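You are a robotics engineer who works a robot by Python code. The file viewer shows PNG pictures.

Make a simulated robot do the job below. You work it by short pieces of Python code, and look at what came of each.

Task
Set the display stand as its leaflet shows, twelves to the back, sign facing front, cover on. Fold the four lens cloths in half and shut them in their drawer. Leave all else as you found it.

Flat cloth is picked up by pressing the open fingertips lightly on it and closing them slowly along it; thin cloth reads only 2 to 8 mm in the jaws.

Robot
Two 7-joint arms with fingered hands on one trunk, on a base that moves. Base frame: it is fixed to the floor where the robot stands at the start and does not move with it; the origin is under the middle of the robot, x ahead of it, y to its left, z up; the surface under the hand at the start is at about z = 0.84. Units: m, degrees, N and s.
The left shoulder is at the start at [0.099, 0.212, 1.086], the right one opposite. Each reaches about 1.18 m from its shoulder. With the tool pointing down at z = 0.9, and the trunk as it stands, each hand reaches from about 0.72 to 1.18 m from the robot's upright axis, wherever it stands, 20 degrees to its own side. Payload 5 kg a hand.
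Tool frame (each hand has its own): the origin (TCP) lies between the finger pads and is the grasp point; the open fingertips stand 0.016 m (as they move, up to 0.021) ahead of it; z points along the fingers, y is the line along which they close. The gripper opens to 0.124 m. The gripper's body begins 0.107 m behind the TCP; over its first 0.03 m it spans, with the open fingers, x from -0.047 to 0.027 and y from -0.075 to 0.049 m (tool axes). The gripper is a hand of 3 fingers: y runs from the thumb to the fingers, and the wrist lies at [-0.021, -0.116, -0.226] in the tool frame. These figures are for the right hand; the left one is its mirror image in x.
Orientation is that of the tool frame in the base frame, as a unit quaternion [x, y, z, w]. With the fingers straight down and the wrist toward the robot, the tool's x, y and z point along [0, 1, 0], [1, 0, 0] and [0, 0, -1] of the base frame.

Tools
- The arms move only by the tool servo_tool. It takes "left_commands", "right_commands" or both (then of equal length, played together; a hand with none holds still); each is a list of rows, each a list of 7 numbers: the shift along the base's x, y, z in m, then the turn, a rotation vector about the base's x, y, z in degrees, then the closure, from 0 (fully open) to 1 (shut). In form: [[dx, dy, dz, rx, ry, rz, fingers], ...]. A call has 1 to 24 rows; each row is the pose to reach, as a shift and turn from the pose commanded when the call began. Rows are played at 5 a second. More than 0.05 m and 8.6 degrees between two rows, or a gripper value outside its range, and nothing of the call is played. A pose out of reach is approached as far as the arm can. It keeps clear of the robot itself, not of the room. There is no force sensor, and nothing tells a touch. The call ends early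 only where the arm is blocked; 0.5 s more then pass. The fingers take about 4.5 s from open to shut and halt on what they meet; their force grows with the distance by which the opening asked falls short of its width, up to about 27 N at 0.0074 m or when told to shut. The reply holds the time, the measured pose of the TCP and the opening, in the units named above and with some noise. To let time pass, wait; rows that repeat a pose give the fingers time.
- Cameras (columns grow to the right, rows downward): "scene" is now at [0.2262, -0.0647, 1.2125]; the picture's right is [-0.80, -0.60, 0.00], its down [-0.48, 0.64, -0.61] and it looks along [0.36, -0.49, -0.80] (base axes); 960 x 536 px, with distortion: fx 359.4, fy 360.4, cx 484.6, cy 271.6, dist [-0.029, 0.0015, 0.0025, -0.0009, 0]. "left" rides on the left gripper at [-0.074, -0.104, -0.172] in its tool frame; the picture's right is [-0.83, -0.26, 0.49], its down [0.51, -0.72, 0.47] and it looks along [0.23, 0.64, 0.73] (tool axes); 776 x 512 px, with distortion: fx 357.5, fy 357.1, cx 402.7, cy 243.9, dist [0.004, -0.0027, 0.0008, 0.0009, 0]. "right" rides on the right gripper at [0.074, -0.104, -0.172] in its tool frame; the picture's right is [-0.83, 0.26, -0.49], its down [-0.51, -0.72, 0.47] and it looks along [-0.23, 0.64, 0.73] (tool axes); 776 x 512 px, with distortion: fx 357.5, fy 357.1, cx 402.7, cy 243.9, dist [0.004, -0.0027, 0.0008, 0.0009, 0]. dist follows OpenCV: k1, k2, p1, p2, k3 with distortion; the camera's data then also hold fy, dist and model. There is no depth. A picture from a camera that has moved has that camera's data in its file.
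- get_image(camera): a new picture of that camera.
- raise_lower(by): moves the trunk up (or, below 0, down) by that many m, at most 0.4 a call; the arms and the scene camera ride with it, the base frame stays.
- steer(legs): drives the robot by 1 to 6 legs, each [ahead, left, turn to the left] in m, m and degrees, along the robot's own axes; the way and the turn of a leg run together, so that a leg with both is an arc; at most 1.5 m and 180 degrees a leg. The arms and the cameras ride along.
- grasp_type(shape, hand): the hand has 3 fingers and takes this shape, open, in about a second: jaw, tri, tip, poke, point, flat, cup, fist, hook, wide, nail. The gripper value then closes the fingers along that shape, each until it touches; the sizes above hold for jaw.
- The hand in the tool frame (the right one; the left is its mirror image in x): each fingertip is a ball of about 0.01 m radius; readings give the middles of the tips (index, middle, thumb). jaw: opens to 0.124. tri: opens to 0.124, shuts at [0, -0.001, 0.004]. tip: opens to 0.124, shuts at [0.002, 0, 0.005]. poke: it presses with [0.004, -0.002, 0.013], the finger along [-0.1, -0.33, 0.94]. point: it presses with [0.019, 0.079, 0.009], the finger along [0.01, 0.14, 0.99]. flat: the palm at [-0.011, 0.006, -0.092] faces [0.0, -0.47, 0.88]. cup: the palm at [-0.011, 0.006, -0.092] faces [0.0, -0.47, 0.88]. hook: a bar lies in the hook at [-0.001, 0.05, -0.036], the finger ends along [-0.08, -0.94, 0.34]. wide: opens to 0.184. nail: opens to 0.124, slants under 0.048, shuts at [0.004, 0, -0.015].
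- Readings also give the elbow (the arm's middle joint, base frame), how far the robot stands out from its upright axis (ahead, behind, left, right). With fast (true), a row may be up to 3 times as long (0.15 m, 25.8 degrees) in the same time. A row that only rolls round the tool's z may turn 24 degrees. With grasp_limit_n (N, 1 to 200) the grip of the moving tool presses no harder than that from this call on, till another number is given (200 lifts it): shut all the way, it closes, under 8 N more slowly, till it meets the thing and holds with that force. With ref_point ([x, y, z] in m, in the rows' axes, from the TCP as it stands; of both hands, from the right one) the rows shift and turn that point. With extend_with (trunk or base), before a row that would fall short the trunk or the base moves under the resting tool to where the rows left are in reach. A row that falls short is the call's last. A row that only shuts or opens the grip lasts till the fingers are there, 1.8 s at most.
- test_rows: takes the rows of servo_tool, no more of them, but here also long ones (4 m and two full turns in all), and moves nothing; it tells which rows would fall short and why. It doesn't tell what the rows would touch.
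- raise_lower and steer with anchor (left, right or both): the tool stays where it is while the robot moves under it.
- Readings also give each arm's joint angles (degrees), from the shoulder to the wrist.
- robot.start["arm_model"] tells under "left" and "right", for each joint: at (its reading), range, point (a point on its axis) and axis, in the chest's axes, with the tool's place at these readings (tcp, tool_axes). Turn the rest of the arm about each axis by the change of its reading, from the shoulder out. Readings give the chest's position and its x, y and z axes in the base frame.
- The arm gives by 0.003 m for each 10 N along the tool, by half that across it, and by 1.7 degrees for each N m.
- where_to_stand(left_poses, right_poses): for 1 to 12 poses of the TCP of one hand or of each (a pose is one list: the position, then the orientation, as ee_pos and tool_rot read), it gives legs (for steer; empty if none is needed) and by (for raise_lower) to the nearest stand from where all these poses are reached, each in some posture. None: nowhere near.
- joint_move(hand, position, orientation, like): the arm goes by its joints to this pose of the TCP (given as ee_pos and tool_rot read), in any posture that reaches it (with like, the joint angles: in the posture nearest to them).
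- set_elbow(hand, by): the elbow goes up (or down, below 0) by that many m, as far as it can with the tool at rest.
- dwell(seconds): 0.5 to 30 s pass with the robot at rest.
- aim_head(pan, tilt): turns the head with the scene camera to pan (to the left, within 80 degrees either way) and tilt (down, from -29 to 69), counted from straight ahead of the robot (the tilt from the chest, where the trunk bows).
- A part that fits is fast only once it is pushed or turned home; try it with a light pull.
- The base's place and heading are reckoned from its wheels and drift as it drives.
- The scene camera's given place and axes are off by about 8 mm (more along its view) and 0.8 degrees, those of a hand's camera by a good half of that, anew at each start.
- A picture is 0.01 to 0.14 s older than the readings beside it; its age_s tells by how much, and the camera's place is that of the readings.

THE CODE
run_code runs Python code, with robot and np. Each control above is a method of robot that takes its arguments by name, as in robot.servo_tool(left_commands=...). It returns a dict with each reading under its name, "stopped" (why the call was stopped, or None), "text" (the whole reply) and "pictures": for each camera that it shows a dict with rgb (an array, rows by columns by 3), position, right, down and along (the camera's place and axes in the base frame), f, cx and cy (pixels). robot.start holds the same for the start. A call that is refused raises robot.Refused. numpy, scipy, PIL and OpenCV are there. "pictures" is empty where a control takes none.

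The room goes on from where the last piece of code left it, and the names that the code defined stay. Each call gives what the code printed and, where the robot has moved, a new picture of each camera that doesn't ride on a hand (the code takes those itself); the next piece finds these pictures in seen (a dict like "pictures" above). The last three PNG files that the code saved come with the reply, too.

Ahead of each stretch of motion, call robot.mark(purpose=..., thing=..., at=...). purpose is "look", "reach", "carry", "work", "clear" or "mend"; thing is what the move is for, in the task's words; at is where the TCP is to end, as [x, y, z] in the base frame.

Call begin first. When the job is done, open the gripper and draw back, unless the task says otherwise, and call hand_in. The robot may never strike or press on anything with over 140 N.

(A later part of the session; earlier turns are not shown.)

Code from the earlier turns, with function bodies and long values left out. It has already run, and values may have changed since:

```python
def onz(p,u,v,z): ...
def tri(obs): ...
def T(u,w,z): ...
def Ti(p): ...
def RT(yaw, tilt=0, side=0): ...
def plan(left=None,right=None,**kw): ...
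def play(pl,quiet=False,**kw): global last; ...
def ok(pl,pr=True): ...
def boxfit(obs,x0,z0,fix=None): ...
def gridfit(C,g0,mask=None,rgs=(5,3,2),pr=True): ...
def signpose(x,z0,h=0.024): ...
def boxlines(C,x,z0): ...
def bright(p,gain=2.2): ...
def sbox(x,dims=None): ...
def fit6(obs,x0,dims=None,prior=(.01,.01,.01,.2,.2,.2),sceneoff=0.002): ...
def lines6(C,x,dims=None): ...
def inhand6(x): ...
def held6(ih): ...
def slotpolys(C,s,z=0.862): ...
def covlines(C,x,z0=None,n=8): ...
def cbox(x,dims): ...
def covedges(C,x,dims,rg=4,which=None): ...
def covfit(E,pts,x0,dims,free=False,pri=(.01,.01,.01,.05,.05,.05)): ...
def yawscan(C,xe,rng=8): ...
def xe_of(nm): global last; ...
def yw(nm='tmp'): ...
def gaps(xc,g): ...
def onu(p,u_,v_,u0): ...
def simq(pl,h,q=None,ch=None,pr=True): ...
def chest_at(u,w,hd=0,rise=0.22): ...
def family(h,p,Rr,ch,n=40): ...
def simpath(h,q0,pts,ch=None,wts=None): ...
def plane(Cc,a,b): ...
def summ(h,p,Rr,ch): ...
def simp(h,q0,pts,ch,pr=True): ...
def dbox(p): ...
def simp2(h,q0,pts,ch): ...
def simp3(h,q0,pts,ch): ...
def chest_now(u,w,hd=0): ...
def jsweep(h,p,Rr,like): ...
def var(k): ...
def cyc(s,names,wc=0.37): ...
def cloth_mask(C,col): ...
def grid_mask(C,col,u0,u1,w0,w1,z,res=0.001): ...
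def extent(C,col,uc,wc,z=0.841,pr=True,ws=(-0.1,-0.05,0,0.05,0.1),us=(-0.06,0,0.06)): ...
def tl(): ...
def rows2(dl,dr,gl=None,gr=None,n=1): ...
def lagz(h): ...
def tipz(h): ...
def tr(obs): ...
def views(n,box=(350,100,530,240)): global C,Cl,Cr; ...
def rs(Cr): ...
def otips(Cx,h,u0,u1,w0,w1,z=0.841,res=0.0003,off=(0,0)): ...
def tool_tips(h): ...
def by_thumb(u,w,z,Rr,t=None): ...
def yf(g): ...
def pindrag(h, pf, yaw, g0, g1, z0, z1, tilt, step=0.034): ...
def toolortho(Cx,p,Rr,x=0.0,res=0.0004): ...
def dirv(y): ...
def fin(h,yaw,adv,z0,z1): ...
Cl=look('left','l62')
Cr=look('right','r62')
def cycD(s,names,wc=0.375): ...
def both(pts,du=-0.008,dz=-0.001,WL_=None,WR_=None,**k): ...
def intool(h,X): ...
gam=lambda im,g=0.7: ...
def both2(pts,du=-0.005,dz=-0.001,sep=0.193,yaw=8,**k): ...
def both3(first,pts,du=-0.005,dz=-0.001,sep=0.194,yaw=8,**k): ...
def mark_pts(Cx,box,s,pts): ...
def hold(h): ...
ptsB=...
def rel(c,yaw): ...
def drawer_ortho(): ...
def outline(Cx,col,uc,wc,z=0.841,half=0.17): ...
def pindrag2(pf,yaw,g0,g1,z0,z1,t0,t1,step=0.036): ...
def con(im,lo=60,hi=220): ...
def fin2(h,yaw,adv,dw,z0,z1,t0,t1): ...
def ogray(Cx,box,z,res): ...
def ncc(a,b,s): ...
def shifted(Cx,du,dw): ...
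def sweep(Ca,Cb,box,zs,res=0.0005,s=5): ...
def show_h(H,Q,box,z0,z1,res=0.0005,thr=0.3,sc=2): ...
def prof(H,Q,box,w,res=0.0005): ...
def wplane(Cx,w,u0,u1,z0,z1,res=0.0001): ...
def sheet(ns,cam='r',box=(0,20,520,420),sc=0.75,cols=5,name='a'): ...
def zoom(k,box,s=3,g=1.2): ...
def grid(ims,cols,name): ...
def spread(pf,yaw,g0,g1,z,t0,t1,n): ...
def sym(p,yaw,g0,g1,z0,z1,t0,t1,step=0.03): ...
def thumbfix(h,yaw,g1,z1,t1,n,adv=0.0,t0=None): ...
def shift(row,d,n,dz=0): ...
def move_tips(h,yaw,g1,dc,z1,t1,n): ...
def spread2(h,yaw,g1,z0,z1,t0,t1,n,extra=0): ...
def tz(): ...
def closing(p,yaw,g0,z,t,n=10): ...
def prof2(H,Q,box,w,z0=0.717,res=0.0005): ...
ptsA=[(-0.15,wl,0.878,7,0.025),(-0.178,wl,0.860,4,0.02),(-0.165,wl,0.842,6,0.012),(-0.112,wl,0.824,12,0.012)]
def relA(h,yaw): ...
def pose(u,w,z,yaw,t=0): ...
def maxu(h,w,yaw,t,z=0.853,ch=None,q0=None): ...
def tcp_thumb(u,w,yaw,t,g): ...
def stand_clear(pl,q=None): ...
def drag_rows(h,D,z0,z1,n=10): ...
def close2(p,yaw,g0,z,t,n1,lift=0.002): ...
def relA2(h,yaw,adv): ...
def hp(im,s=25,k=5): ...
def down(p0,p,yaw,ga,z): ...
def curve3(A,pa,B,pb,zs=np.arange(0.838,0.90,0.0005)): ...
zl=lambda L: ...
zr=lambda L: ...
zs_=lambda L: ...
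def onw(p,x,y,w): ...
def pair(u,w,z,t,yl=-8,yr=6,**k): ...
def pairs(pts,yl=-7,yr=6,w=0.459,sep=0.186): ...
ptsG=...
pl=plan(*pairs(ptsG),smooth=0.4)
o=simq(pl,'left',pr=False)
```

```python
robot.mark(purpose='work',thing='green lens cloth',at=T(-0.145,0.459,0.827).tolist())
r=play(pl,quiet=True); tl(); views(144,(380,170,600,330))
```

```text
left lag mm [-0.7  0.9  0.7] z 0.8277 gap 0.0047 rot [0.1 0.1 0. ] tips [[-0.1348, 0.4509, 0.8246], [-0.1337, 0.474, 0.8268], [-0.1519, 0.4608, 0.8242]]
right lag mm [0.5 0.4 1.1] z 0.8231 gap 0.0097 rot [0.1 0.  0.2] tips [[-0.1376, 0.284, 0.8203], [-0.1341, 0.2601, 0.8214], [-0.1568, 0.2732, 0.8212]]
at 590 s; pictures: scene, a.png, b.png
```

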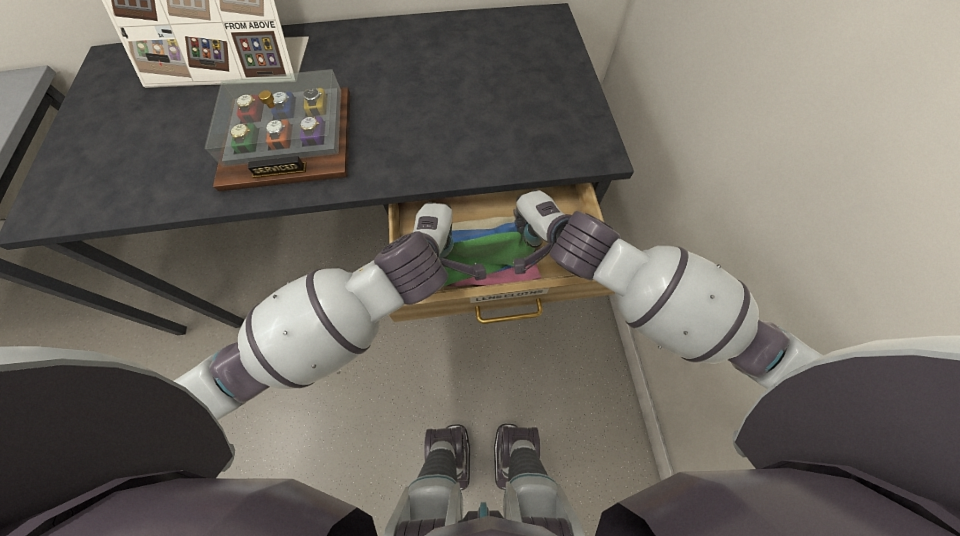

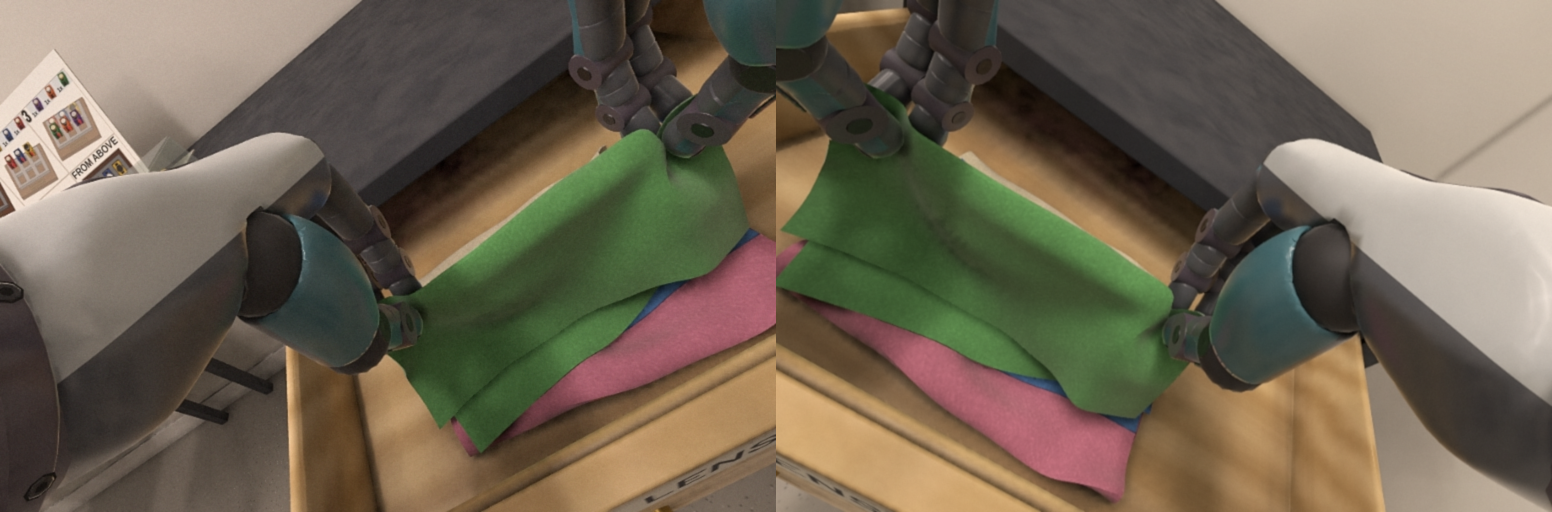

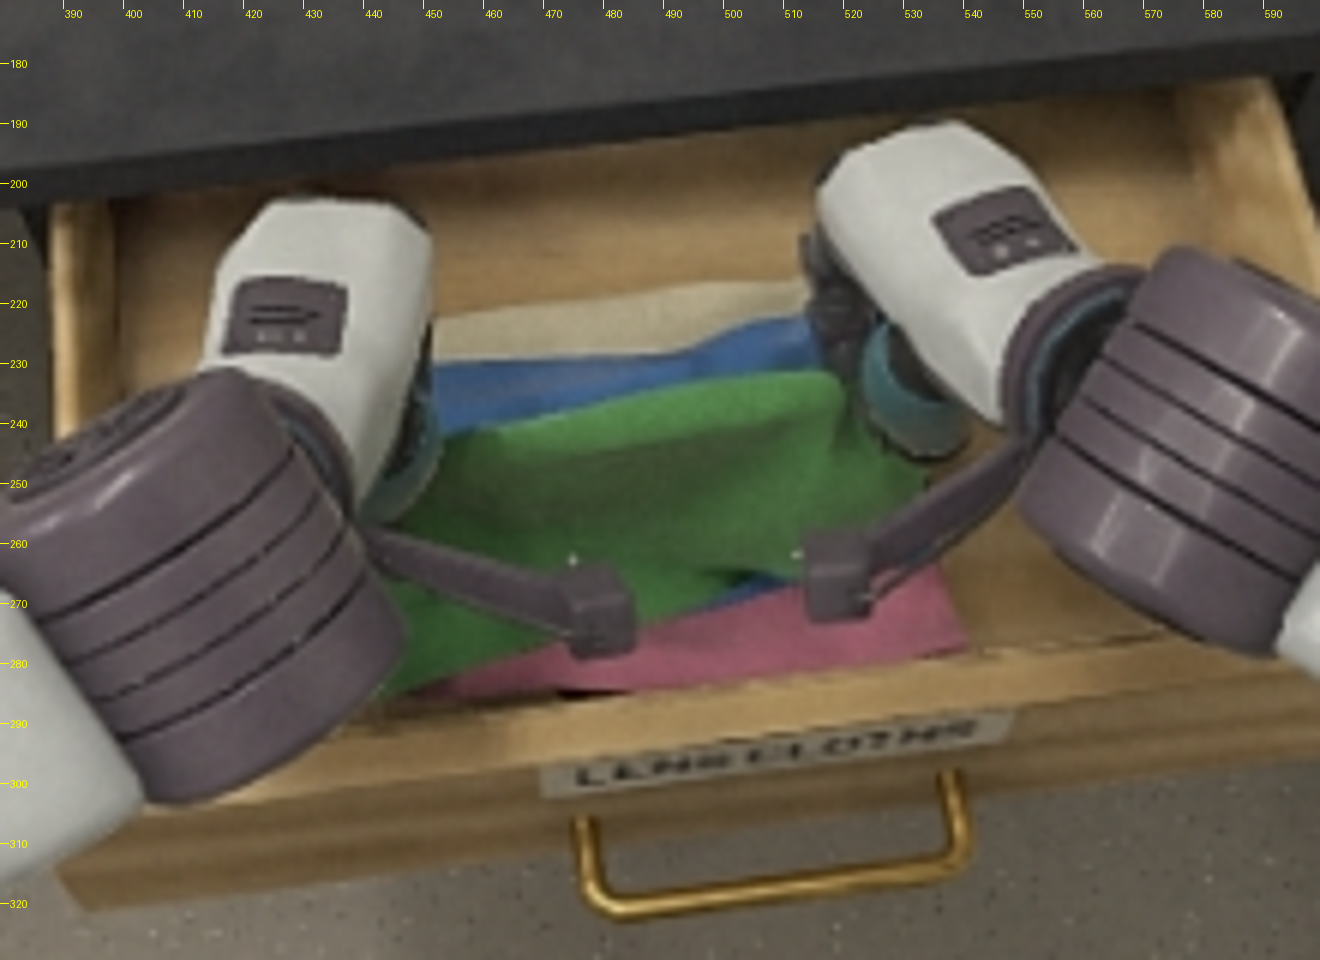

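```python
for nm,a,b in (('near-left',(440,428),(5,229)),('far-left',(480,453),(-1,288)),('near-right',(749,229),(361,418)),('near-right2',(710,272),(303,411))):
    X,e=tri([(Cl,*a),(rs(Cr),*b)]); print(nm,Ti(X),e)
for z in (0.735,0.74,0.745): print(z,'far edge',[Ti(onz(Cl,*q,z))[:2].tolist() for q in ((480,453),(540,400),(600,350),(650,295))],[Ti(onz(rs(Cr),*q,z))[:2].tolist() for q in ((240,373),(285,381))])
grid([zoom('r144',(0,150,420,440),3,0.6),zoom('l144',(380,180,776,480),3,0.6)],1,'a')
```

```text
near-left [-0.1842  0.4887  0.7519] [[1.4, 2.2], [2.4, -2.3]]
far-left [-0.1998  0.4791  0.7214] [[2.2, 3.3], [3.5, -3.5]]
near-right [-0.1669  0.2543  0.7304] [[-2.6, -2.3], [-1.5, 2.6]]
near-right2 [-0.1834  0.2957  0.7394] [[1.1, 0.9], [0.6, -1.1]]
0.735 far edge [[-0.2019, 0.4756], [-0.1934, 0.4245], [-0.1864, 0.3751], [-0.1735, 0.3282]] [[-0.1818, 0.3423], [-0.1718, 0.3151]]
0.74 far edge [[-0.2036, 0.4742], [-0.1952, 0.4241], [-0.1883, 0.3756], [-0.1757, 0.3297]] [[-0.1838, 0.3423], [-0.174, 0.3156]]
0.745 far edge [[-0.2052, 0.4727], [-0.197, 0.4237], [-0.1903, 0.3762], [-0.1779, 0.3312]] [[-0.1858, 0.3423], [-0.1762, 0.3161]]
at 590 s; pictures: a.png
```

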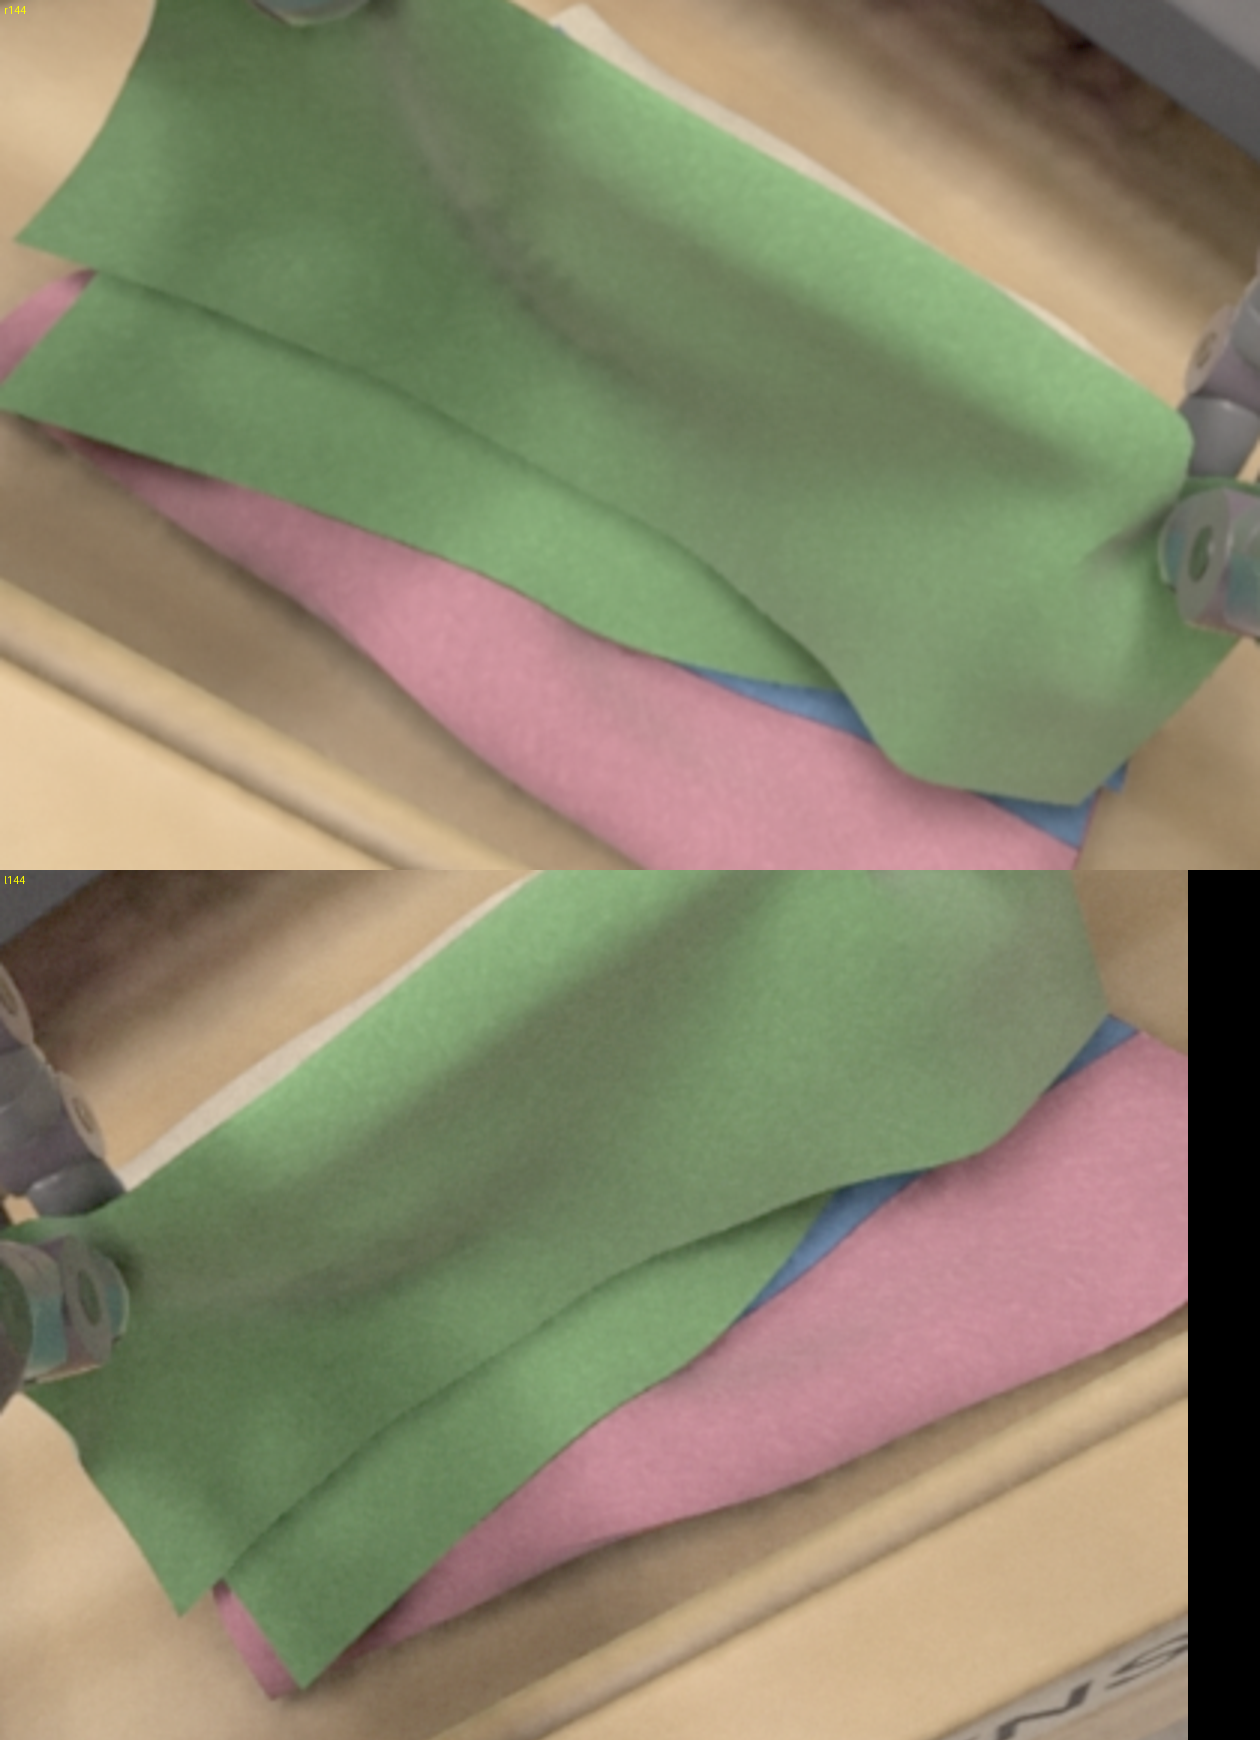

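```python
robot.mark(purpose='work',thing='green lens cloth',at=T(-0.176,0.456,0.831).tolist())
pl=plan([dict(p=T(-0.160,0.4575,0.831),R=RT(-7,6),v=0.01),dict(p=T(-0.176,0.456,0.831),R=RT(-7,5),v=0.01)],[dict(p=T(-0.163,0.272,0.829),R=RT(6,6),v=0.01),dict(p=T(-0.176,0.271,0.829),R=RT(6,5),v=0.01)],smooth=0.3)
r=play(pl,quiet=True); tl(); views(145,(380,170,600,330))
```

```text
left lag mm [-0.6  1.9  1.6] z 0.8326 gap 0.0047 rot [ 0.1 -0.2  0.1] tips [[-0.1659, 0.4489, 0.8289], [-0.1647, 0.472, 0.8313], [-0.183, 0.4588, 0.8294]]
right lag mm [-0.1 -0.4  1.5] z 0.8305 gap 0.0097 rot [-0.2 -0.   0.2] tips [[-0.1645, 0.2812, 0.827], [-0.1609, 0.2574, 0.8282], [-0.1836, 0.2704, 0.8289]]
at 591 s; pictures: scene, a.png, b.png
```

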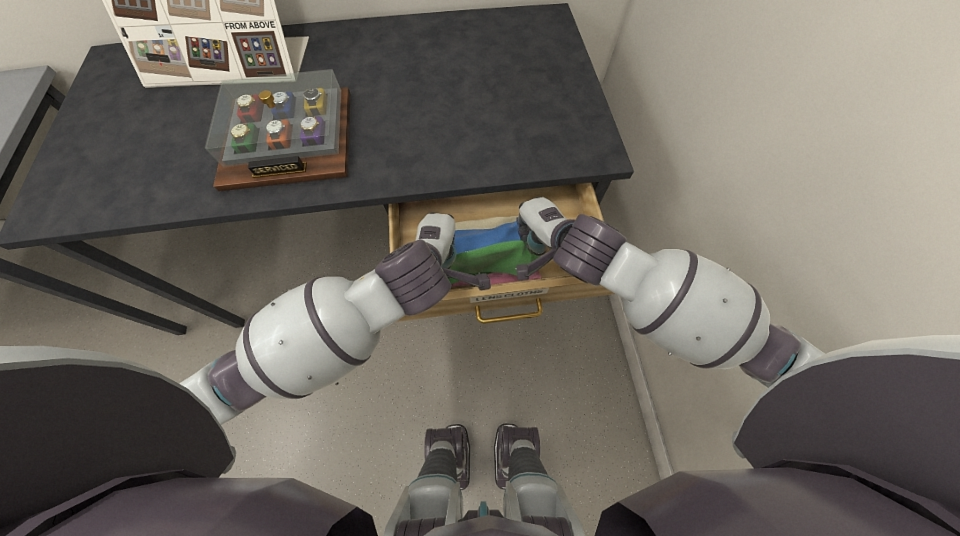

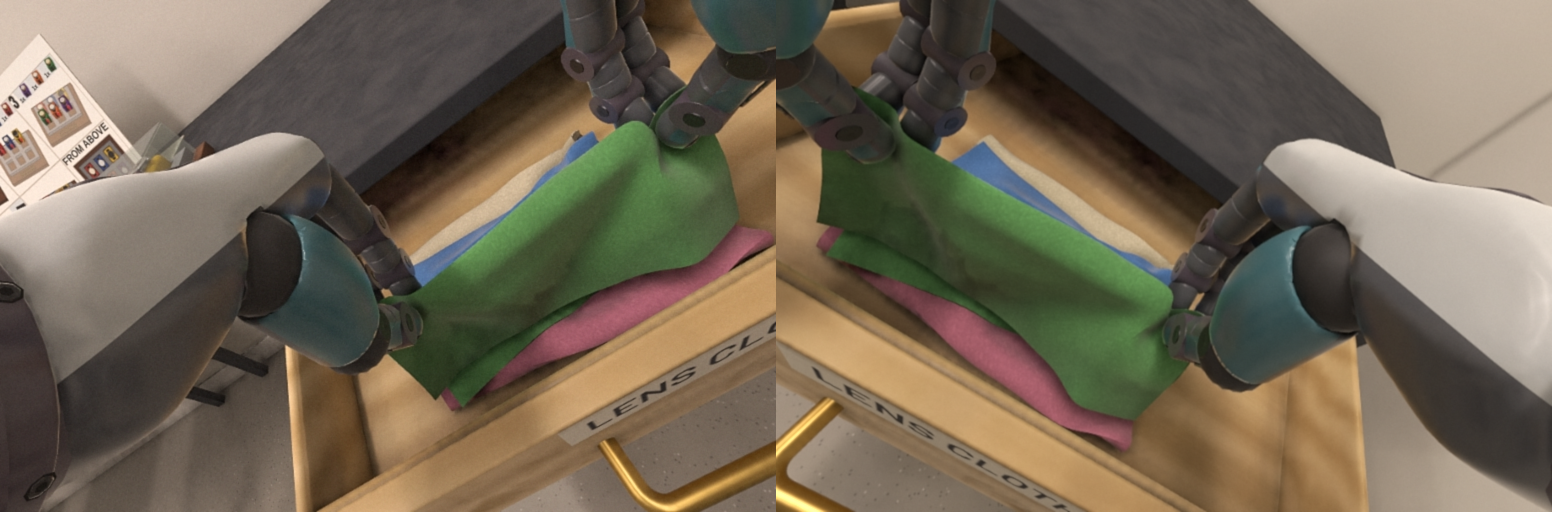

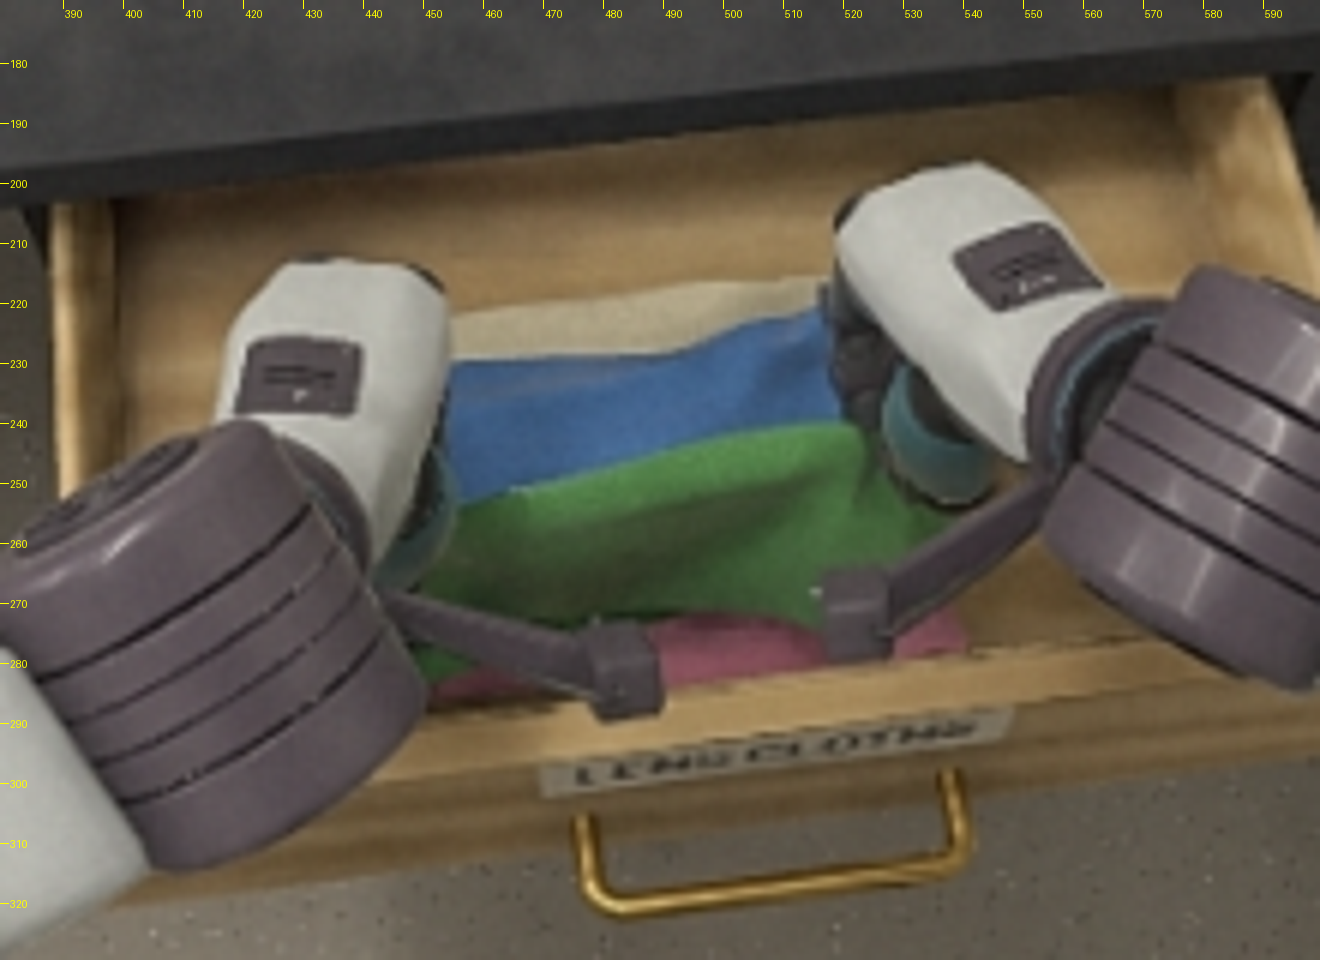

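```python
for nm,a,b in (('near-left',(436,399),(41,222)),('far-left',(462,408),(49,254)),('near-right',(738,217),(358,419)),('near-right2',(700,262),(298,404))):
    X,e=tri([(Cl,*a),(rs(Cr),*b)]); print(nm,Ti(X),e)
grid([zoom('r145',(0,150,420,460),3,0.6),zoom('l145',(380,180,776,440),3,0.6)],1,'a')
```

```text
near-left [-0.1983  0.4839  0.7526] [[1.8, 2.1], [2.0, -2.7]]
far-left [-0.2053  0.4746  0.7343] [[1.2, 1.5], [1.4, -1.8]]
near-right [-0.1967  0.2531  0.7397] [[1.1, 0.7], [0.4, -1.0]]
near-right2 [-0.2165  0.3003  0.7621] [[0.9, 0.6], [0.4, -0.9]]
at 591 s; pictures: a.png
```

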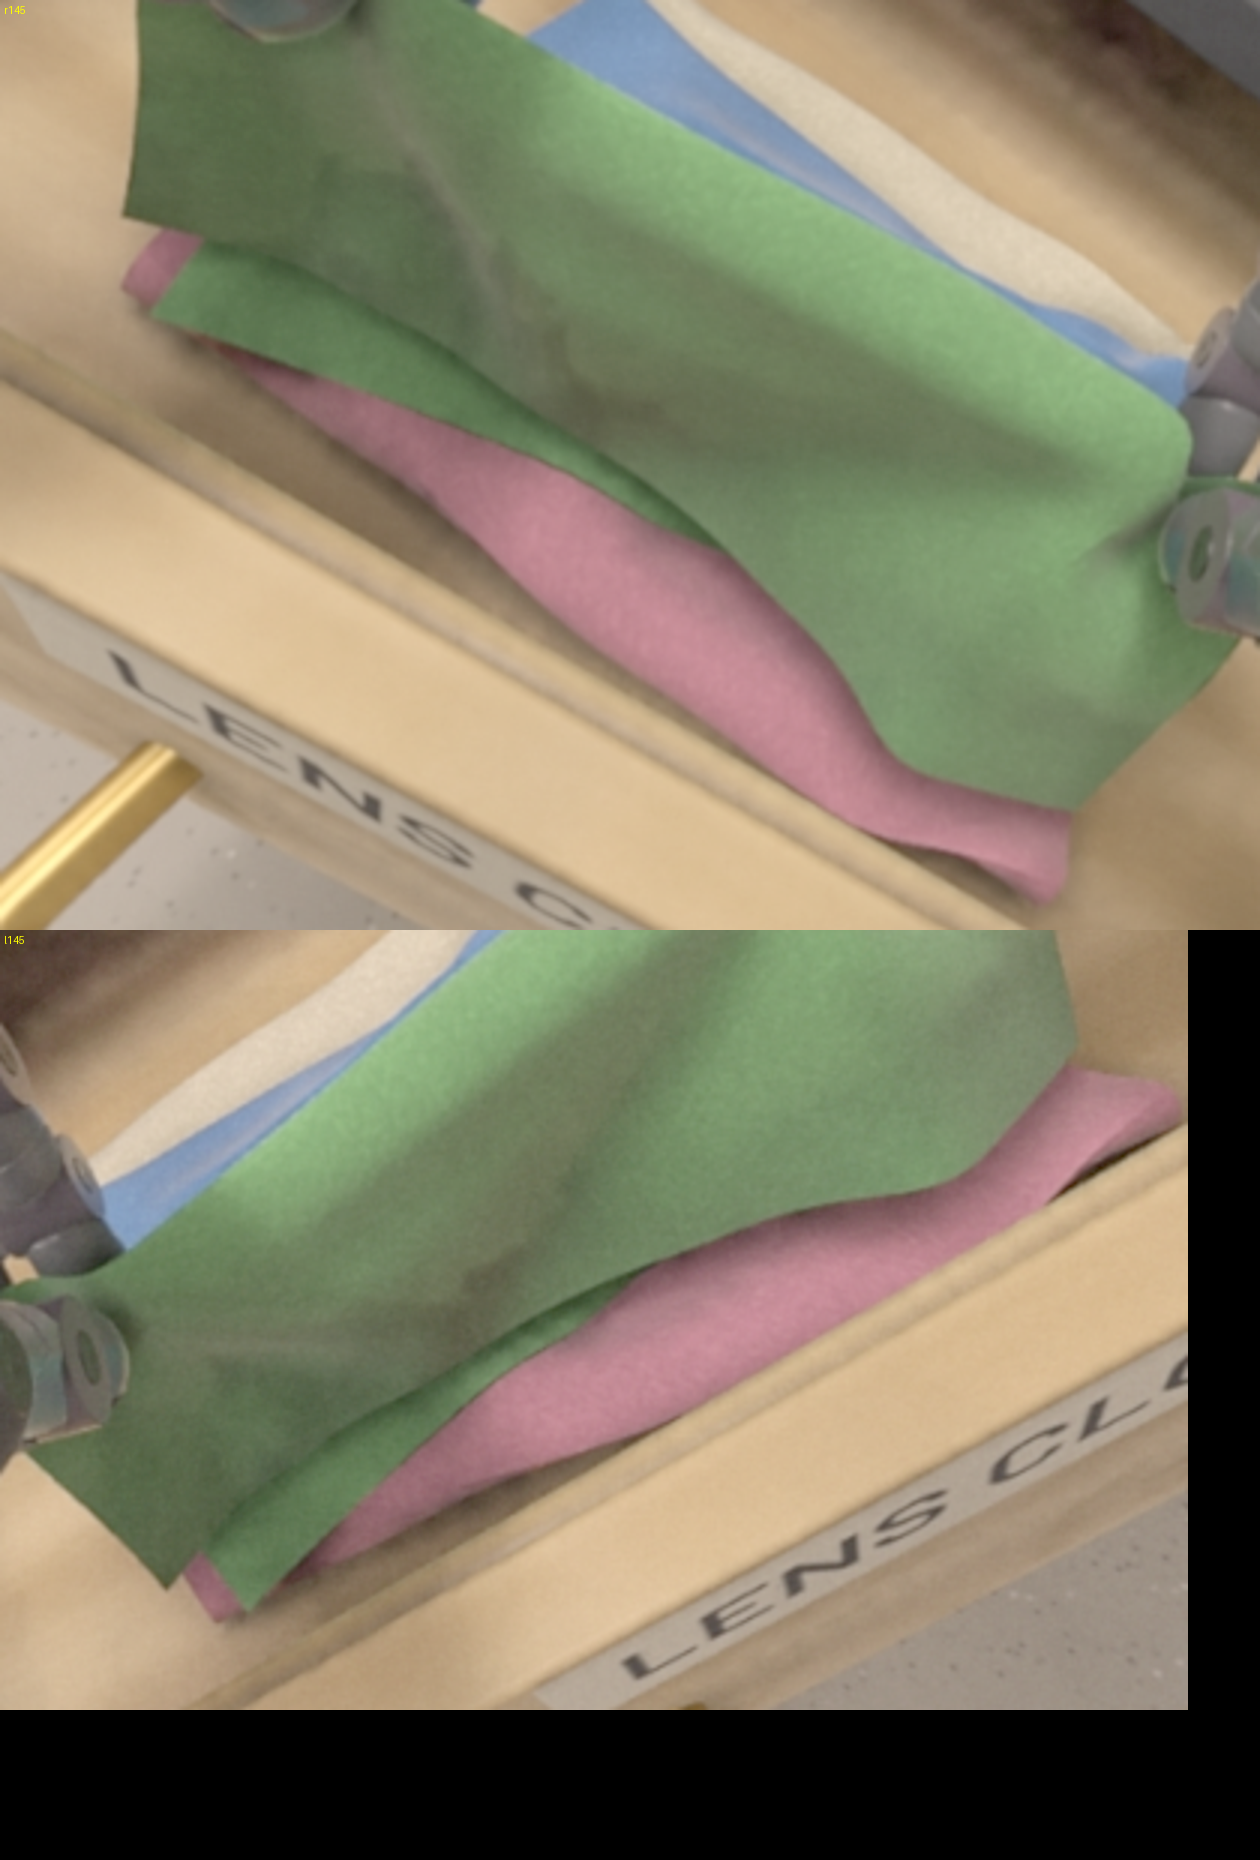

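```python
robot.mark(purpose='work',thing='green lens cloth',at=T(-0.123,0.456,0.765).tolist())
Lp=[(-0.175,0.819,5),(-0.157,0.801,7),(-0.140,0.782,9),(-0.124,0.765,10)]
Rp=[(-0.173,0.815,5),(-0.150,0.796,7),(-0.129,0.777,9),(-0.110,0.759,10)]
pl=plan([dict(p=T(u,0.456,z),R=RT(-7,t),n=n) for (u,z,t),n in zip(Lp,(1.5,2,2,2.5))],[dict(p=T(u,0.2715,z),R=RT(6,t),n=n) for (u,z,t),n in zip(Rp,(1.5,2,2,2.5))],smooth=0.3)
print(len(pl['left']),ok(pl))
r=play(pl,quiet=True); tl(); views(146,(380,170,600,330))
```

```text
9 True
left lag mm [-0.5  0.8  0.9] z 0.7659 gap 0.0047 rot [ 0.1 -0.1  0.1] tips [[-0.1136, 0.4477, 0.7632], [-0.1126, 0.4709, 0.7654], [-0.1306, 0.4576, 0.7622]]
right lag mm [-0.6  0.1  1.3] z 0.7603 gap 0.0097 rot [-0.   0.2  0.1] tips [[-0.0987, 0.2822, 0.7579], [-0.0952, 0.2584, 0.7591], [-0.1179, 0.2714, 0.7581]]
at 593 s; pictures: scene, a.png, b.png
```

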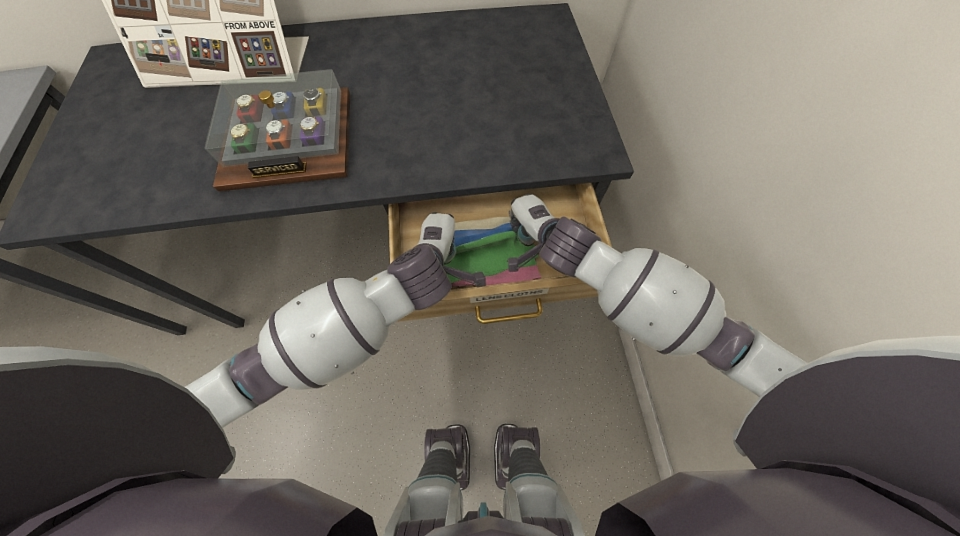

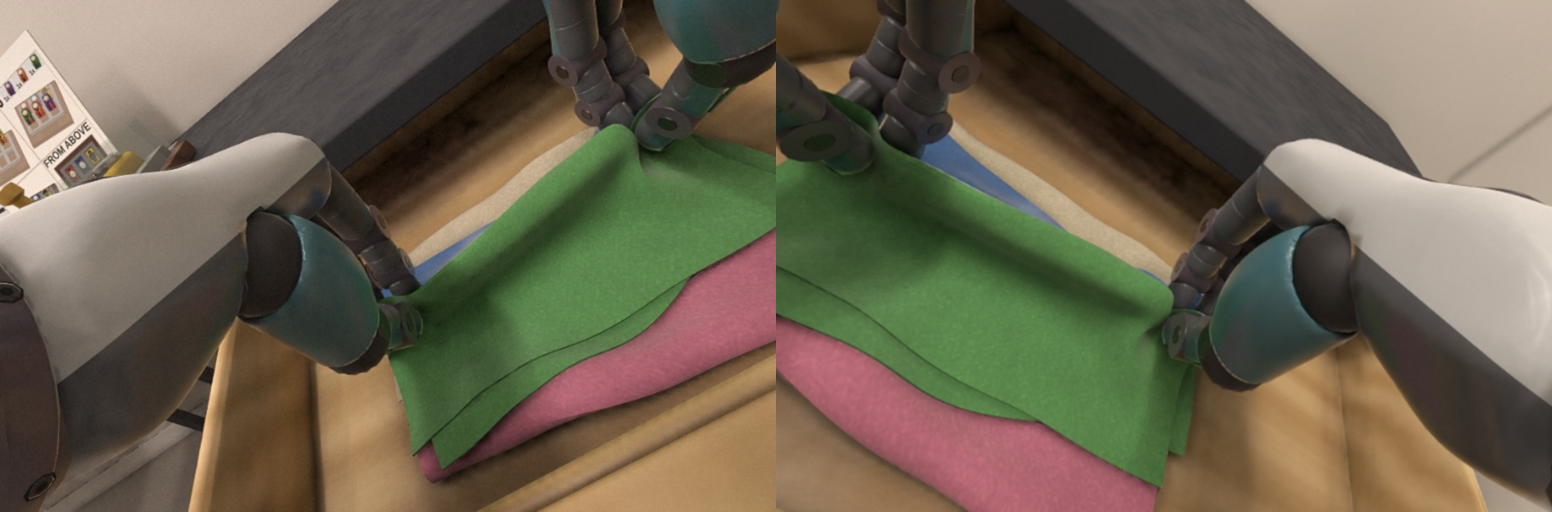

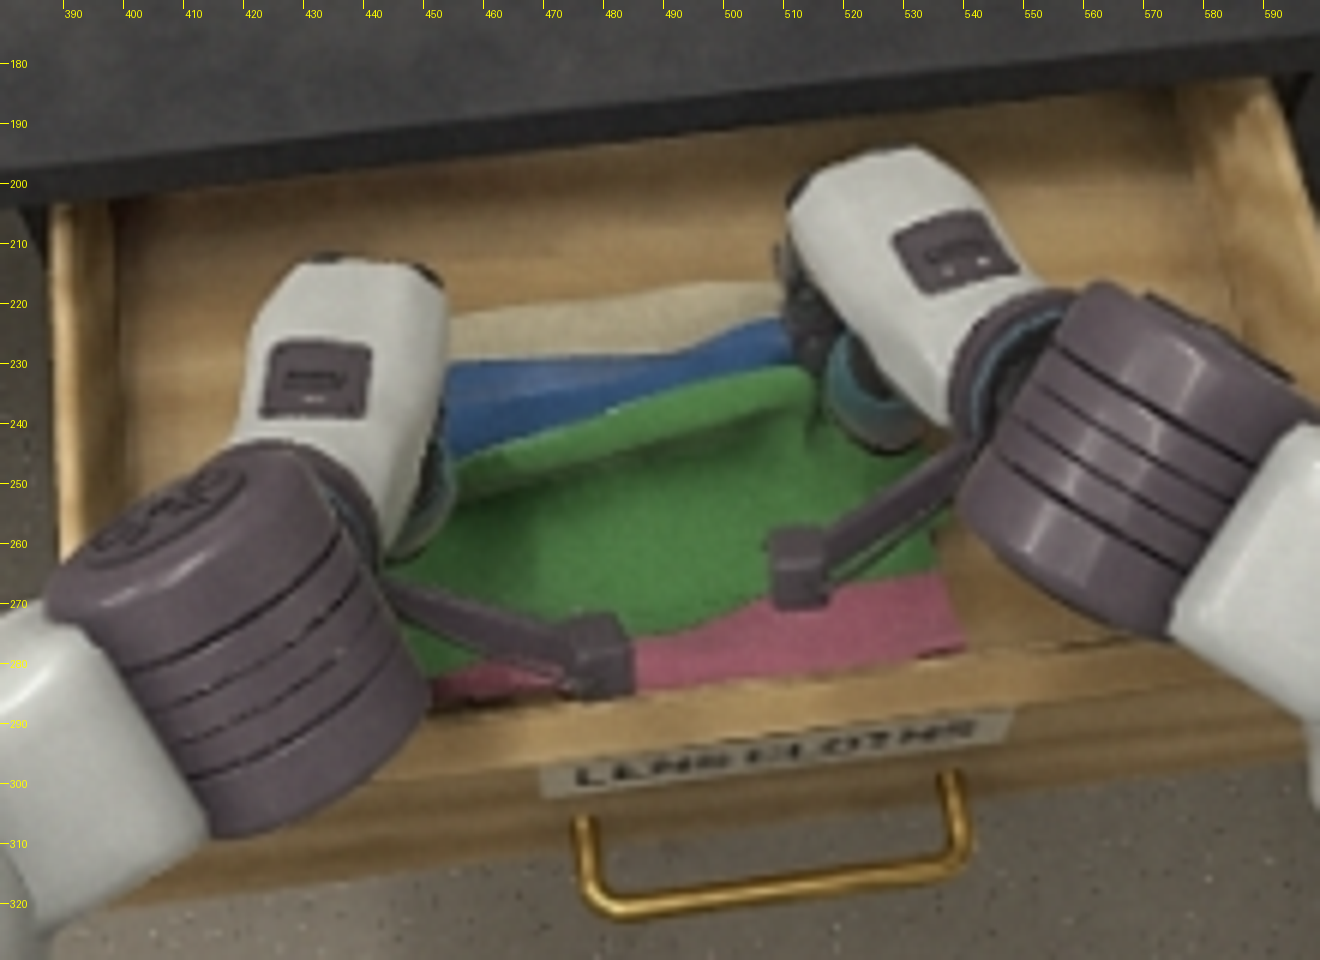

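```python
print('L near',Ti(onz(Cl,413,456,0.742)),'far',Ti(onz(Cl,442,469,0.738)))
print('R near',Ti(onz(rs(Cr),385,487,0.730)),'far',Ti(onz(rs(Cr),407,456,0.728)))
print('mid near',Ti(onz(Cl,560,350,0.74)),'far',Ti(onz(Cl,570,368,0.738)))
grid([zoom('r146',(200,240,460,512),3,0.6),zoom('l146',(350,250,610,512),3,0.6)],2,'a')
```

```text
L near [-0.1891  0.4847  0.742 ] far [-0.1997  0.4737  0.738 ]
R near [-0.177   0.2509  0.73  ] far [-0.1577  0.242   0.728 ]
mid near [-0.1815  0.3943  0.74  ] far [-0.1903  0.3956  0.738 ]
at 593 s; pictures: a.png
```

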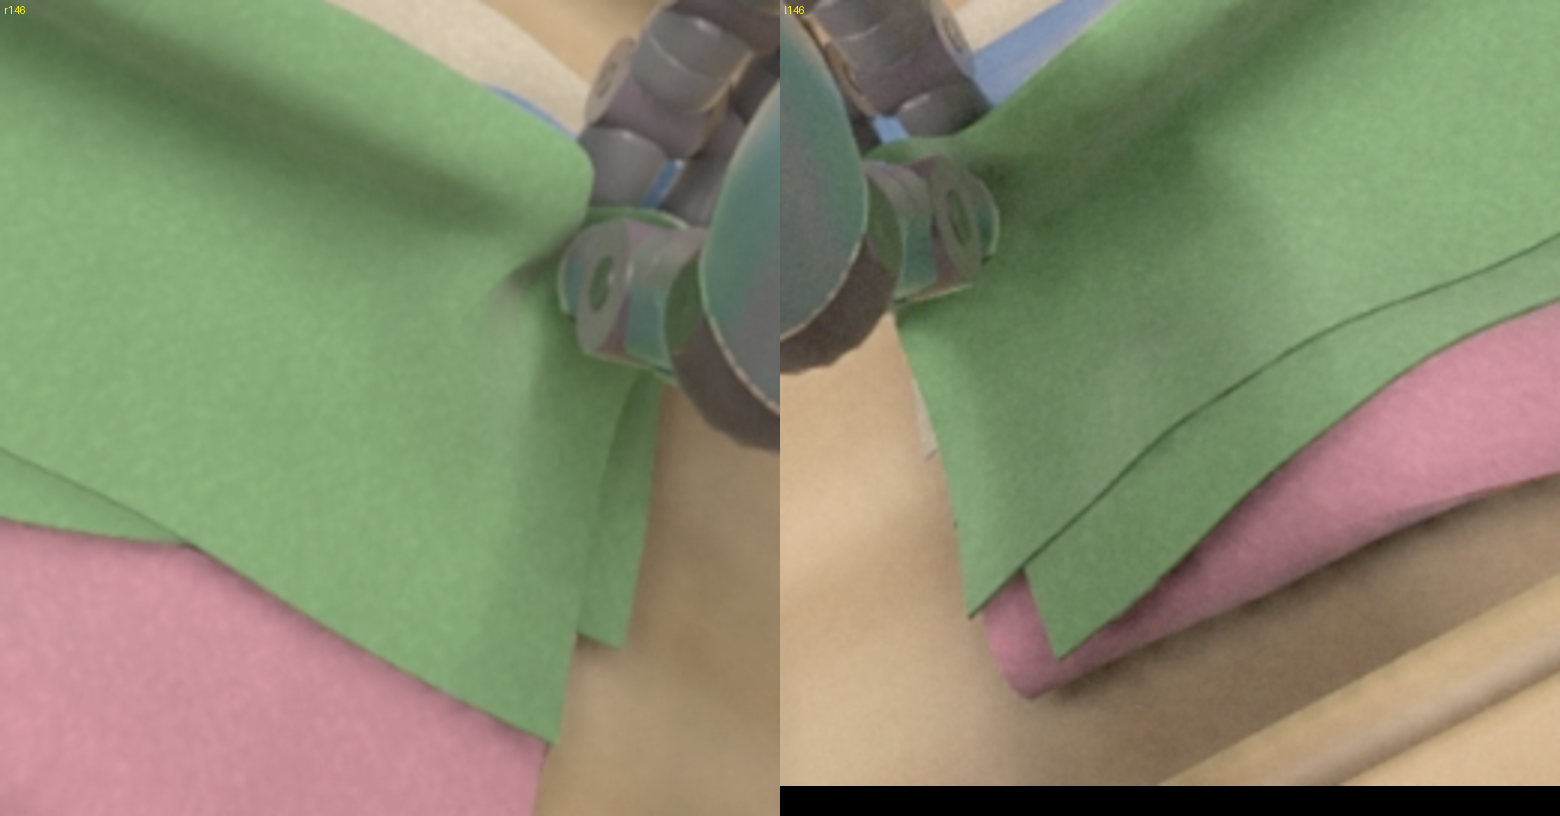

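```python
robot.mark(purpose='clear',thing='green lens cloth',at=T(-0.112,0.456,0.763).tolist())
RL=relA2('left',-7,0.011); RR=relA2('right',6,0.008)
pl=plan(RL[:2],RR[:2],smooth=0.3)
r=play(pl,quiet=True); tl(); views(147,(380,170,600,330))
grid([zoom('r147',(200,240,460,512),3,0.6),zoom('l147',(350,250,610,512),3,0.6),zoom('r147',(0,40,260,280),3,0.6),zoom('l147',(516,40,776,280),3,0.6)],2,'c')
```

```text
left lag mm [-0.8  1.6  1.1] z 0.7641 gap 0.018 rot [-0.1  0.1  0.1] tips [[-0.095, 0.4466, 0.7655], [-0.092, 0.4698, 0.765], [-0.1316, 0.4593, 0.754]]
right lag mm [-0.7  0.   1.1] z 0.7581 gap 0.0194 rot [-0.   0.  -0.3] tips [[-0.0837, 0.2822, 0.7587], [-0.0812, 0.2589, 0.7588], [-0.1206, 0.2702, 0.7491]]
at 595 s; pictures: scene, a.png, b.png, c.png
```

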